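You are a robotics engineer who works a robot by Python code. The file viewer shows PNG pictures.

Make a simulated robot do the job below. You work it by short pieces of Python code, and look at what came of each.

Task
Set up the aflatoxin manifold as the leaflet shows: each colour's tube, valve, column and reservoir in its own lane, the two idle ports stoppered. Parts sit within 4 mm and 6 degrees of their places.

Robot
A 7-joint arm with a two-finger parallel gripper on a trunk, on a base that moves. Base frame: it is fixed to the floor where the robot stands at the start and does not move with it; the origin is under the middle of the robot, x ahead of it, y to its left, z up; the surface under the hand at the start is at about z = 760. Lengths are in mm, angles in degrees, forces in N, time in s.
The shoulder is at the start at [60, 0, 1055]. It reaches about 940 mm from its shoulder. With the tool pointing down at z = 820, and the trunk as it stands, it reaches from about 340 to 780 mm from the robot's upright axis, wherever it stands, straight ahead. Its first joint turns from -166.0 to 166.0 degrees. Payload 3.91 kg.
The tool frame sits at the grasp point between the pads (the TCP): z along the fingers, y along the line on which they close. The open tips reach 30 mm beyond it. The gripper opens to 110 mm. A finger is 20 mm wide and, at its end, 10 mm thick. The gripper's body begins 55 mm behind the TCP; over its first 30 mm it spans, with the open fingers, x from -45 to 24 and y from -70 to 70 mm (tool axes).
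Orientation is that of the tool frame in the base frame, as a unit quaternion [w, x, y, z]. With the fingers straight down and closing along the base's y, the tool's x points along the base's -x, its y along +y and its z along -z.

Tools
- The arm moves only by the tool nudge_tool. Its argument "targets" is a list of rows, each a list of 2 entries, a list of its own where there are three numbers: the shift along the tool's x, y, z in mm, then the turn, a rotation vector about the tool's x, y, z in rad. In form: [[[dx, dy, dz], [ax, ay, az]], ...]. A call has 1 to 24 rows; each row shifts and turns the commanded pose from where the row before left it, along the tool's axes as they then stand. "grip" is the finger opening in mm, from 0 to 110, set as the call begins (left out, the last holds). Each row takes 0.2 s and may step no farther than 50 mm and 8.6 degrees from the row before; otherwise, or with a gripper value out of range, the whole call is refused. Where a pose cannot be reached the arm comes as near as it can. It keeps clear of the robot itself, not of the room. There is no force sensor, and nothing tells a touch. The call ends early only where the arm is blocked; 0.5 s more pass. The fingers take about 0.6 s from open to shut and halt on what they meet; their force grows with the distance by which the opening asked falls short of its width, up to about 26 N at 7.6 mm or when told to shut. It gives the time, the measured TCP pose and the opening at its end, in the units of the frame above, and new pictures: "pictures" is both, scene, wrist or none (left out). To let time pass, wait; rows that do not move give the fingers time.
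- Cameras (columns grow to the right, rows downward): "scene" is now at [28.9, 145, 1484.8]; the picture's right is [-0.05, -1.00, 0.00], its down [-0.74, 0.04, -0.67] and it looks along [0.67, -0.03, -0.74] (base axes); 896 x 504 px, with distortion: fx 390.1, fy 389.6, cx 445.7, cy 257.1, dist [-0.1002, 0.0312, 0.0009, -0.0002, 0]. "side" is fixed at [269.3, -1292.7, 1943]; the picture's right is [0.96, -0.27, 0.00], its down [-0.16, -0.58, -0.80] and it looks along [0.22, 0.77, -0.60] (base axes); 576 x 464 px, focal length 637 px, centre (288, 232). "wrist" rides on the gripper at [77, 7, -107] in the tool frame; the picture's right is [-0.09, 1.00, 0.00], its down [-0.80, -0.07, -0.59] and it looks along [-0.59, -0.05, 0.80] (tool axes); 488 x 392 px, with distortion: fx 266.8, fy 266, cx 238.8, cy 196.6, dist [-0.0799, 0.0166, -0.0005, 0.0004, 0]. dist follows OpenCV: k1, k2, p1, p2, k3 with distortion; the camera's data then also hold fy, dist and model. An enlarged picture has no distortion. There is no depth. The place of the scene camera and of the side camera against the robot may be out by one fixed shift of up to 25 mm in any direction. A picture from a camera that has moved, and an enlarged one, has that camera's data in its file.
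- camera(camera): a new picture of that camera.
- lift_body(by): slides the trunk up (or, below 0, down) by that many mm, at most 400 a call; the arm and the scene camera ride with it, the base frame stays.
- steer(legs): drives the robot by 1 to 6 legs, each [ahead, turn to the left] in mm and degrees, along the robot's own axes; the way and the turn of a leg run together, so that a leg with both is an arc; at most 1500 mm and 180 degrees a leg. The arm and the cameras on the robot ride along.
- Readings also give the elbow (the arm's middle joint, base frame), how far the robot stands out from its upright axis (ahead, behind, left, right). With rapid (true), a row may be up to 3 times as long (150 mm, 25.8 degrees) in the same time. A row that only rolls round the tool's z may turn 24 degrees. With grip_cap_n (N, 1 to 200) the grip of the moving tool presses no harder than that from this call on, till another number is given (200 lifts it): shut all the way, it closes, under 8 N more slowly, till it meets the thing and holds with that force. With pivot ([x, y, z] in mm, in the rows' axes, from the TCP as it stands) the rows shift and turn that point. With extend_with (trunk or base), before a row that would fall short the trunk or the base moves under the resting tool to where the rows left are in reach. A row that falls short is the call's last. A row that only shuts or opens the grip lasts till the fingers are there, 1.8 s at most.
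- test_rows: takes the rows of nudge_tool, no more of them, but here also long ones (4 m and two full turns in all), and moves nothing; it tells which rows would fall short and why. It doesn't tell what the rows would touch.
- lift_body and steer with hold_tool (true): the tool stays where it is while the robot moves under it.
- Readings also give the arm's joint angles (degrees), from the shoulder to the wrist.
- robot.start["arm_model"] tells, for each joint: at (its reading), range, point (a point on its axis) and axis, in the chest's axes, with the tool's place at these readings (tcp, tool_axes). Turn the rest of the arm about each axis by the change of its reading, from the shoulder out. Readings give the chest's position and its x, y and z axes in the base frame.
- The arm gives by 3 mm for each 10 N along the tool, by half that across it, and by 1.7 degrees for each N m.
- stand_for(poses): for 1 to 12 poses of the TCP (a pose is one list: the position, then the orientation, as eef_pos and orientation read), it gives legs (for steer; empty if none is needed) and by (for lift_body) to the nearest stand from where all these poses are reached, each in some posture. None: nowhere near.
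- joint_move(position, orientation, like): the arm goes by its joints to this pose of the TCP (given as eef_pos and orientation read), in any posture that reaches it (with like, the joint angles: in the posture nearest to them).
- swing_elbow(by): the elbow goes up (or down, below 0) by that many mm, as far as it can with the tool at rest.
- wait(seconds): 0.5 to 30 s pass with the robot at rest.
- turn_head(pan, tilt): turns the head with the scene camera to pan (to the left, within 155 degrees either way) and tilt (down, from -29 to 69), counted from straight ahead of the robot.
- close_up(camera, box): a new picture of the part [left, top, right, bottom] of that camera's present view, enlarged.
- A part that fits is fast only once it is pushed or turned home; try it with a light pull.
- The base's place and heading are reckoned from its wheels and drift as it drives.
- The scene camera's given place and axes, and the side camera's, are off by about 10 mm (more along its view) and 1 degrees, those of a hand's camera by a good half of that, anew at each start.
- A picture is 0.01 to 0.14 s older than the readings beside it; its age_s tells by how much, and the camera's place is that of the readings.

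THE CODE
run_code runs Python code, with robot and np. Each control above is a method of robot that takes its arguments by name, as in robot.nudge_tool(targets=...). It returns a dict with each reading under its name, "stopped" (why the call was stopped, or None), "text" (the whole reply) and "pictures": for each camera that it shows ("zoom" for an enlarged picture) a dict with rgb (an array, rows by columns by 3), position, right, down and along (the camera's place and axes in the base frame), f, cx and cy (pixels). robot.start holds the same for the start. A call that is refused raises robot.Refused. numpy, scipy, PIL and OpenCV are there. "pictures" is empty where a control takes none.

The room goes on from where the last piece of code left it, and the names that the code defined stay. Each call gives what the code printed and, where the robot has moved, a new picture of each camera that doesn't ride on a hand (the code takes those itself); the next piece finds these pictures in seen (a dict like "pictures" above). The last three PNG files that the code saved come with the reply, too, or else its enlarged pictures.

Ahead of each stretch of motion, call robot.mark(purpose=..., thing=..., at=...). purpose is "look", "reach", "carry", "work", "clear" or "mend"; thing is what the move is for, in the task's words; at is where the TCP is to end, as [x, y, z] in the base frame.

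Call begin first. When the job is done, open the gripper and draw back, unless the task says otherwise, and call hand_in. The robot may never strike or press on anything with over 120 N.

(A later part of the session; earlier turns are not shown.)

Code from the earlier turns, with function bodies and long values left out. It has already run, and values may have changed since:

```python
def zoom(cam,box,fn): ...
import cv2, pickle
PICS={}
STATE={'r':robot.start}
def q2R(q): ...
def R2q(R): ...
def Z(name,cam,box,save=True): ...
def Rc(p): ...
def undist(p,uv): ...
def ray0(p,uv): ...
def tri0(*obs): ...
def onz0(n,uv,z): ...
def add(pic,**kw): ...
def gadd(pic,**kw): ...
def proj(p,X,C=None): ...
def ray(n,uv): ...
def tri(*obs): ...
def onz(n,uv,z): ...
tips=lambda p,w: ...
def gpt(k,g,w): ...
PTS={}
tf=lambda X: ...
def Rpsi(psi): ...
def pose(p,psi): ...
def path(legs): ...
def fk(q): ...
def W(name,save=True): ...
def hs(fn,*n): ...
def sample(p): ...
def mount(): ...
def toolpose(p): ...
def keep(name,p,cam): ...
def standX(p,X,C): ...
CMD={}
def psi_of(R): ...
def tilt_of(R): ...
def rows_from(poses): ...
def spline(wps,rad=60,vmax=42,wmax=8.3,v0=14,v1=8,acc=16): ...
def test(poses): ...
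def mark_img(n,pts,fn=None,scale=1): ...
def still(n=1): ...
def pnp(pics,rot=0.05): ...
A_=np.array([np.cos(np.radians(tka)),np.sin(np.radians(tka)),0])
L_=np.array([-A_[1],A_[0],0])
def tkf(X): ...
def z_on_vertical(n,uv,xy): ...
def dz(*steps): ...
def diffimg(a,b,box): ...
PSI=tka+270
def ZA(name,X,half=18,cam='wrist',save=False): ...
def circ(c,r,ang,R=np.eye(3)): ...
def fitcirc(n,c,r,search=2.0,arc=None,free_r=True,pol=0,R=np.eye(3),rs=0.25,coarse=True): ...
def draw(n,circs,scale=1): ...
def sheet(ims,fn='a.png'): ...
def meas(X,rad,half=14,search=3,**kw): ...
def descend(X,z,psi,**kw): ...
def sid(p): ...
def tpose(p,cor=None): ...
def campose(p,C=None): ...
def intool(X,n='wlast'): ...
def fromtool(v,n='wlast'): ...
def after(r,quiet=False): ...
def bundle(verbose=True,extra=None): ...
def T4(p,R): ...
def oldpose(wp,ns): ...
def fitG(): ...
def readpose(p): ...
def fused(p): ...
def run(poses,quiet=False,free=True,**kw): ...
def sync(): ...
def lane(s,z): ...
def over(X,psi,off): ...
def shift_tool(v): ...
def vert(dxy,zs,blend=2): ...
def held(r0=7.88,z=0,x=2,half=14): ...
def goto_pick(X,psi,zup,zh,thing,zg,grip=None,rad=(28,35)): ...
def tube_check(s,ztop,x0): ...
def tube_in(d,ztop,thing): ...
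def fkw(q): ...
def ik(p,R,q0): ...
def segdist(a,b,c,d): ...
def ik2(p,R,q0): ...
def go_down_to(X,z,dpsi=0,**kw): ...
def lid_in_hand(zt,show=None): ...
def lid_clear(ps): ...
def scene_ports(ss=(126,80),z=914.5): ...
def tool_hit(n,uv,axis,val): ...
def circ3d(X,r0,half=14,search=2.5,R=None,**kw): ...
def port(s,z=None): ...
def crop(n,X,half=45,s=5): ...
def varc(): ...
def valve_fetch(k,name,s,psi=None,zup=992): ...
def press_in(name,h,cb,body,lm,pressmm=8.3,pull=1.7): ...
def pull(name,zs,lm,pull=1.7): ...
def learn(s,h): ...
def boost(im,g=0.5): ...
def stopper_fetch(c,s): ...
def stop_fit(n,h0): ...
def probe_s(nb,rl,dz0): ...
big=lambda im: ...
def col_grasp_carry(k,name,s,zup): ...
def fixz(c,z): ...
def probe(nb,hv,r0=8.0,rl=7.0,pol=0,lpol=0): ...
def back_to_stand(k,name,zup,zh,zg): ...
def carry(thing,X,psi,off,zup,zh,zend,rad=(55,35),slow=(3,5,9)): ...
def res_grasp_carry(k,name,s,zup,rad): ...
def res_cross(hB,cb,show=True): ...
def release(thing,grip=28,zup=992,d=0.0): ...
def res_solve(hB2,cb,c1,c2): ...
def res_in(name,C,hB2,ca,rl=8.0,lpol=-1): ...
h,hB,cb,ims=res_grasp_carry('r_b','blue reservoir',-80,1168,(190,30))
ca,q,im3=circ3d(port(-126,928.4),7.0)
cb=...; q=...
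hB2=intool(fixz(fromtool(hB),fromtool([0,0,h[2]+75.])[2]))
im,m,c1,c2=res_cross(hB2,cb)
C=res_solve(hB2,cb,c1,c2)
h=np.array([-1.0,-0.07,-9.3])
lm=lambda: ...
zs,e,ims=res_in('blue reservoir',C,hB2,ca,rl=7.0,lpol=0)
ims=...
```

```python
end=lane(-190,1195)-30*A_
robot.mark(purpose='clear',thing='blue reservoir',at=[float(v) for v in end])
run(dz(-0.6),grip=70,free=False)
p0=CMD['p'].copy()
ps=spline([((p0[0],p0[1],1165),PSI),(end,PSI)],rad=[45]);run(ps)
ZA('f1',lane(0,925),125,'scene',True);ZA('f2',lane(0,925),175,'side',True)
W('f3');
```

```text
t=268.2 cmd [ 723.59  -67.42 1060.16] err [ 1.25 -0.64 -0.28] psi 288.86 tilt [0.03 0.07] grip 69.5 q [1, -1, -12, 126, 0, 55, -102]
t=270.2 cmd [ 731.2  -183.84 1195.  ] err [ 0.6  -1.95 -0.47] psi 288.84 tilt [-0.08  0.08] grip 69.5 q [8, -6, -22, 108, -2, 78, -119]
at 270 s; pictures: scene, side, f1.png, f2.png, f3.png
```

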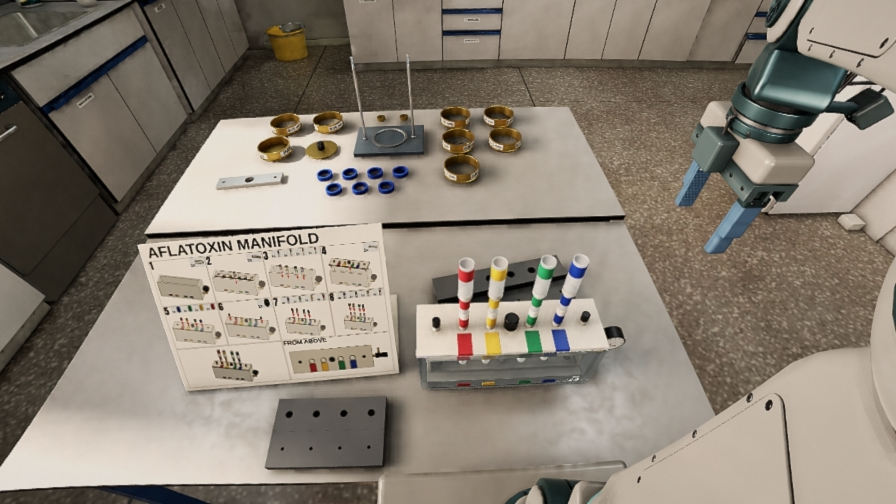

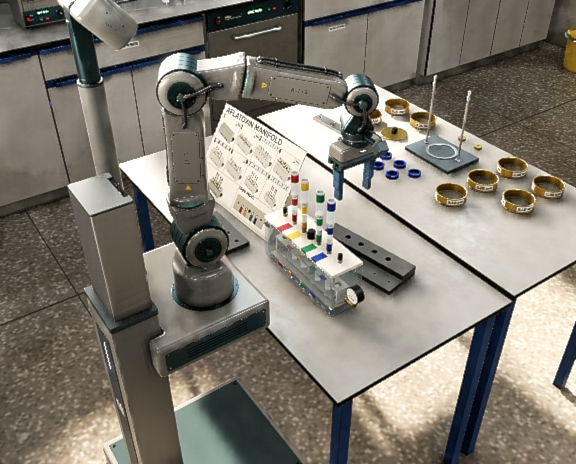

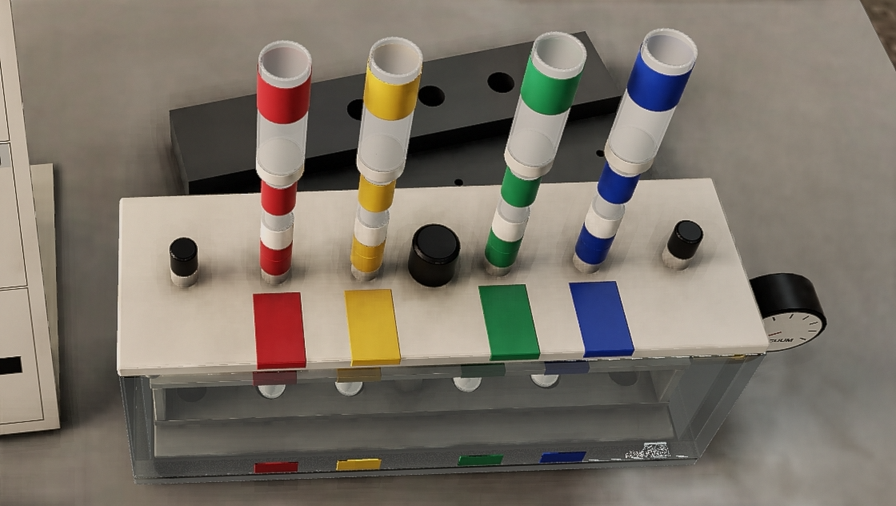

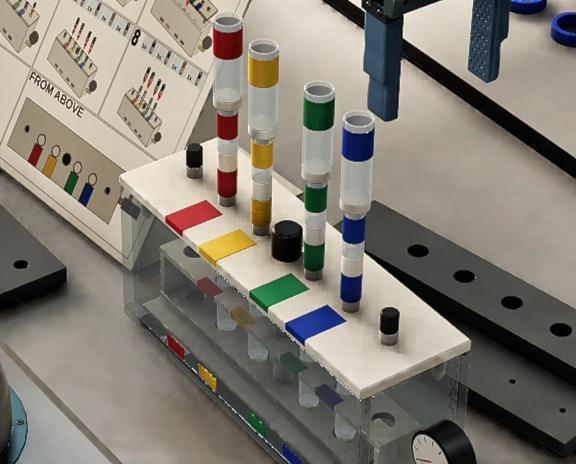

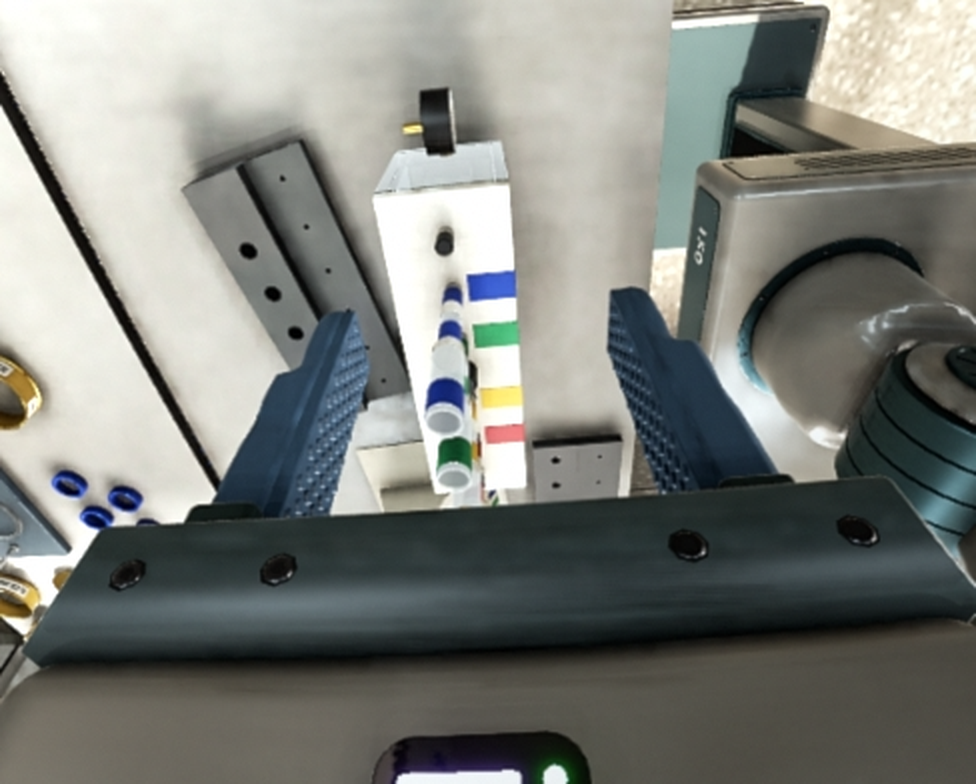

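```python
for s,k in [(80,'r'),(34,'y'),(-34,'g'),(-80,'b')]:
    X=port(s,1070.5);ZA('fa',X,15,'scene');ZA('fb',X,15,'side')
    a,ra,qa=fitcirc('fa',X,11,2.5,free_r=False,pol=-1);b,rb,qb=fitcirc('fb',X,11,2.5,free_r=False,pol=-1)
    T,e=tri(('fa',proj(PICS['fa'],a)[0]),('fb',proj(PICS['fb'],b)[0]));print(k,'reservoir top',tkf(T)-[0,s,0],e,round(qa,2),round(qb,2))
for s,uv1,uv2 in [(126,(183,249),(194,149)),(-126,(687,232),(390,314))]: print('stopper',tkf(tri(('f1',uv1),('f2',uv2))[0])-[0,s,0])
for k,uv in [('tk_r',(276,468)),('tk_y',(358.5,465)),('tk_g',(480,461)),('tk_b',(563,457.5))]: print(k,'moved',onz('f1',uv,PTS[k][2])-PTS[k])
print('lid corners',[tkf(onz('f1',uv,904)) for uv in [(120,198),(710,178),(117,368),(769,345)]])
print('tube ends',[tkf(onz('f1',uv,782.6)) for uv in [(271.5,385),(349.5,382),(467,378),(544.5,375)]])
Z('f4','side',[255,200,395,320]);Z('f5','scene',[250,385,405,472],False)
print('column stand moved',[onz('f5',uv,PTS[k][2])-PTS[k] for k,uv in [('cs_fl',(101,478)),('cs_fr',(754,446))]])
a=cv2.cvtColor(PICS['s0_side']['rgb'],cv2.COLOR_RGB2GRAY);b=cv2.cvtColor(seen['side']['rgb'],cv2.COLOR_RGB2GRAY)
sheet([PICS['f5']['rgb'],np.dstack([a,b,b])],'a.png')
```

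```text
r reservoir top [  -0.48    1.4  1071.39] [0.2, 0.2] 0.72 0.2
y reservoir top [  -0.42    1.45 1071.49] [0.3, 0.3] 0.74 0.31
g reservoir top [  -0.04    1.58 1071.34] [0.3, 0.3] 0.66 0.3
b reservoir top [   0.17    1.49 1071.19] [0.3, 0.3] 0.67 0.27
stopper [ -0.13   1.32 928.87]
stopper [  1.19   1.95 927.93]
tk_r moved [-0.7   0.15  0.  ]
tk_y moved [-0.32  0.16  0.  ]
tk_g moved [-0.81  0.48  0.  ]
tk_b moved [-0.17  0.11 -0.  ]
lid corners [array([ 49. , 160.9, 904. ]), array([  50.17, -156.27,  904.  ]), array([-49.91, 160.59, 904.  ]), array([ -48.99, -156.86,  904.  ])]
tube ends [array([ -1.27,  80.06, 782.6 ]), array([ -0.99,  34.75, 782.6 ]), array([ -0.91, -33.65, 782.6 ]), array([ -0.62, -78.9 , 782.6 ])]
column stand moved [array([-0.05, -0.07,  0.  ]), array([ 0.34, -0.03,  0.  ])]
at 270 s; pictures: f4.png, a.png
```

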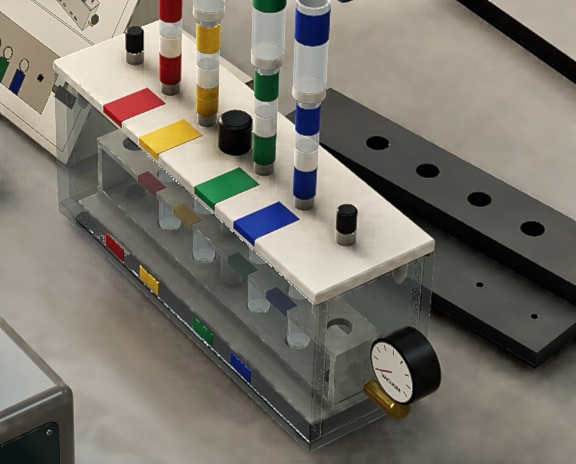

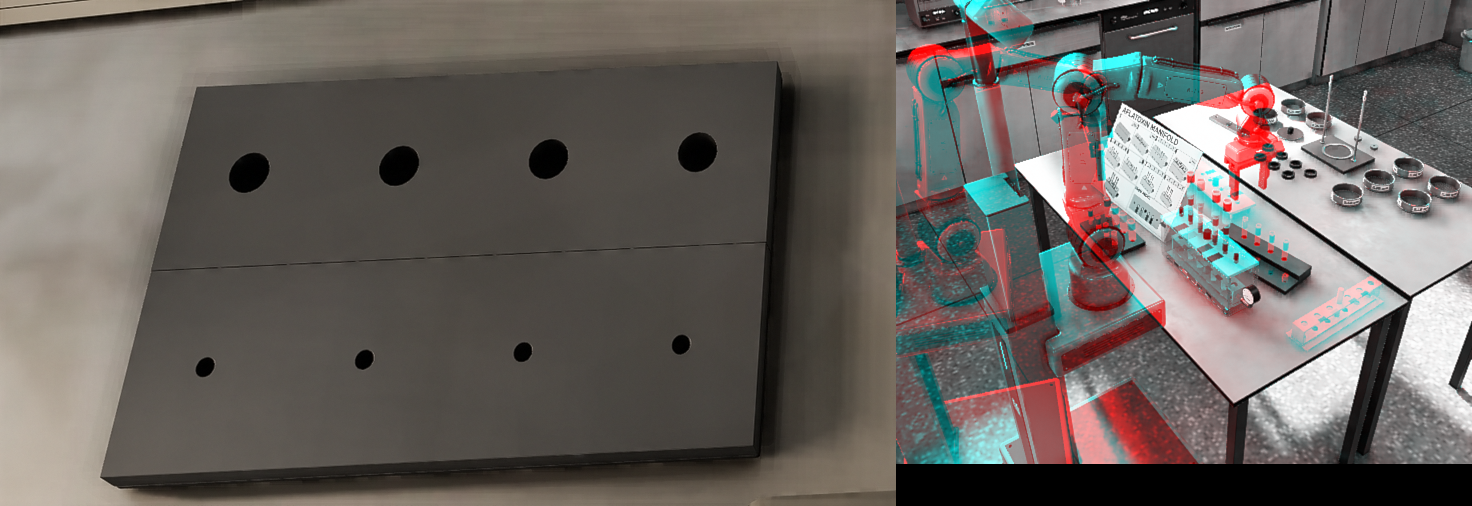

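Request:
hand_in()

```text
Handed in.
```

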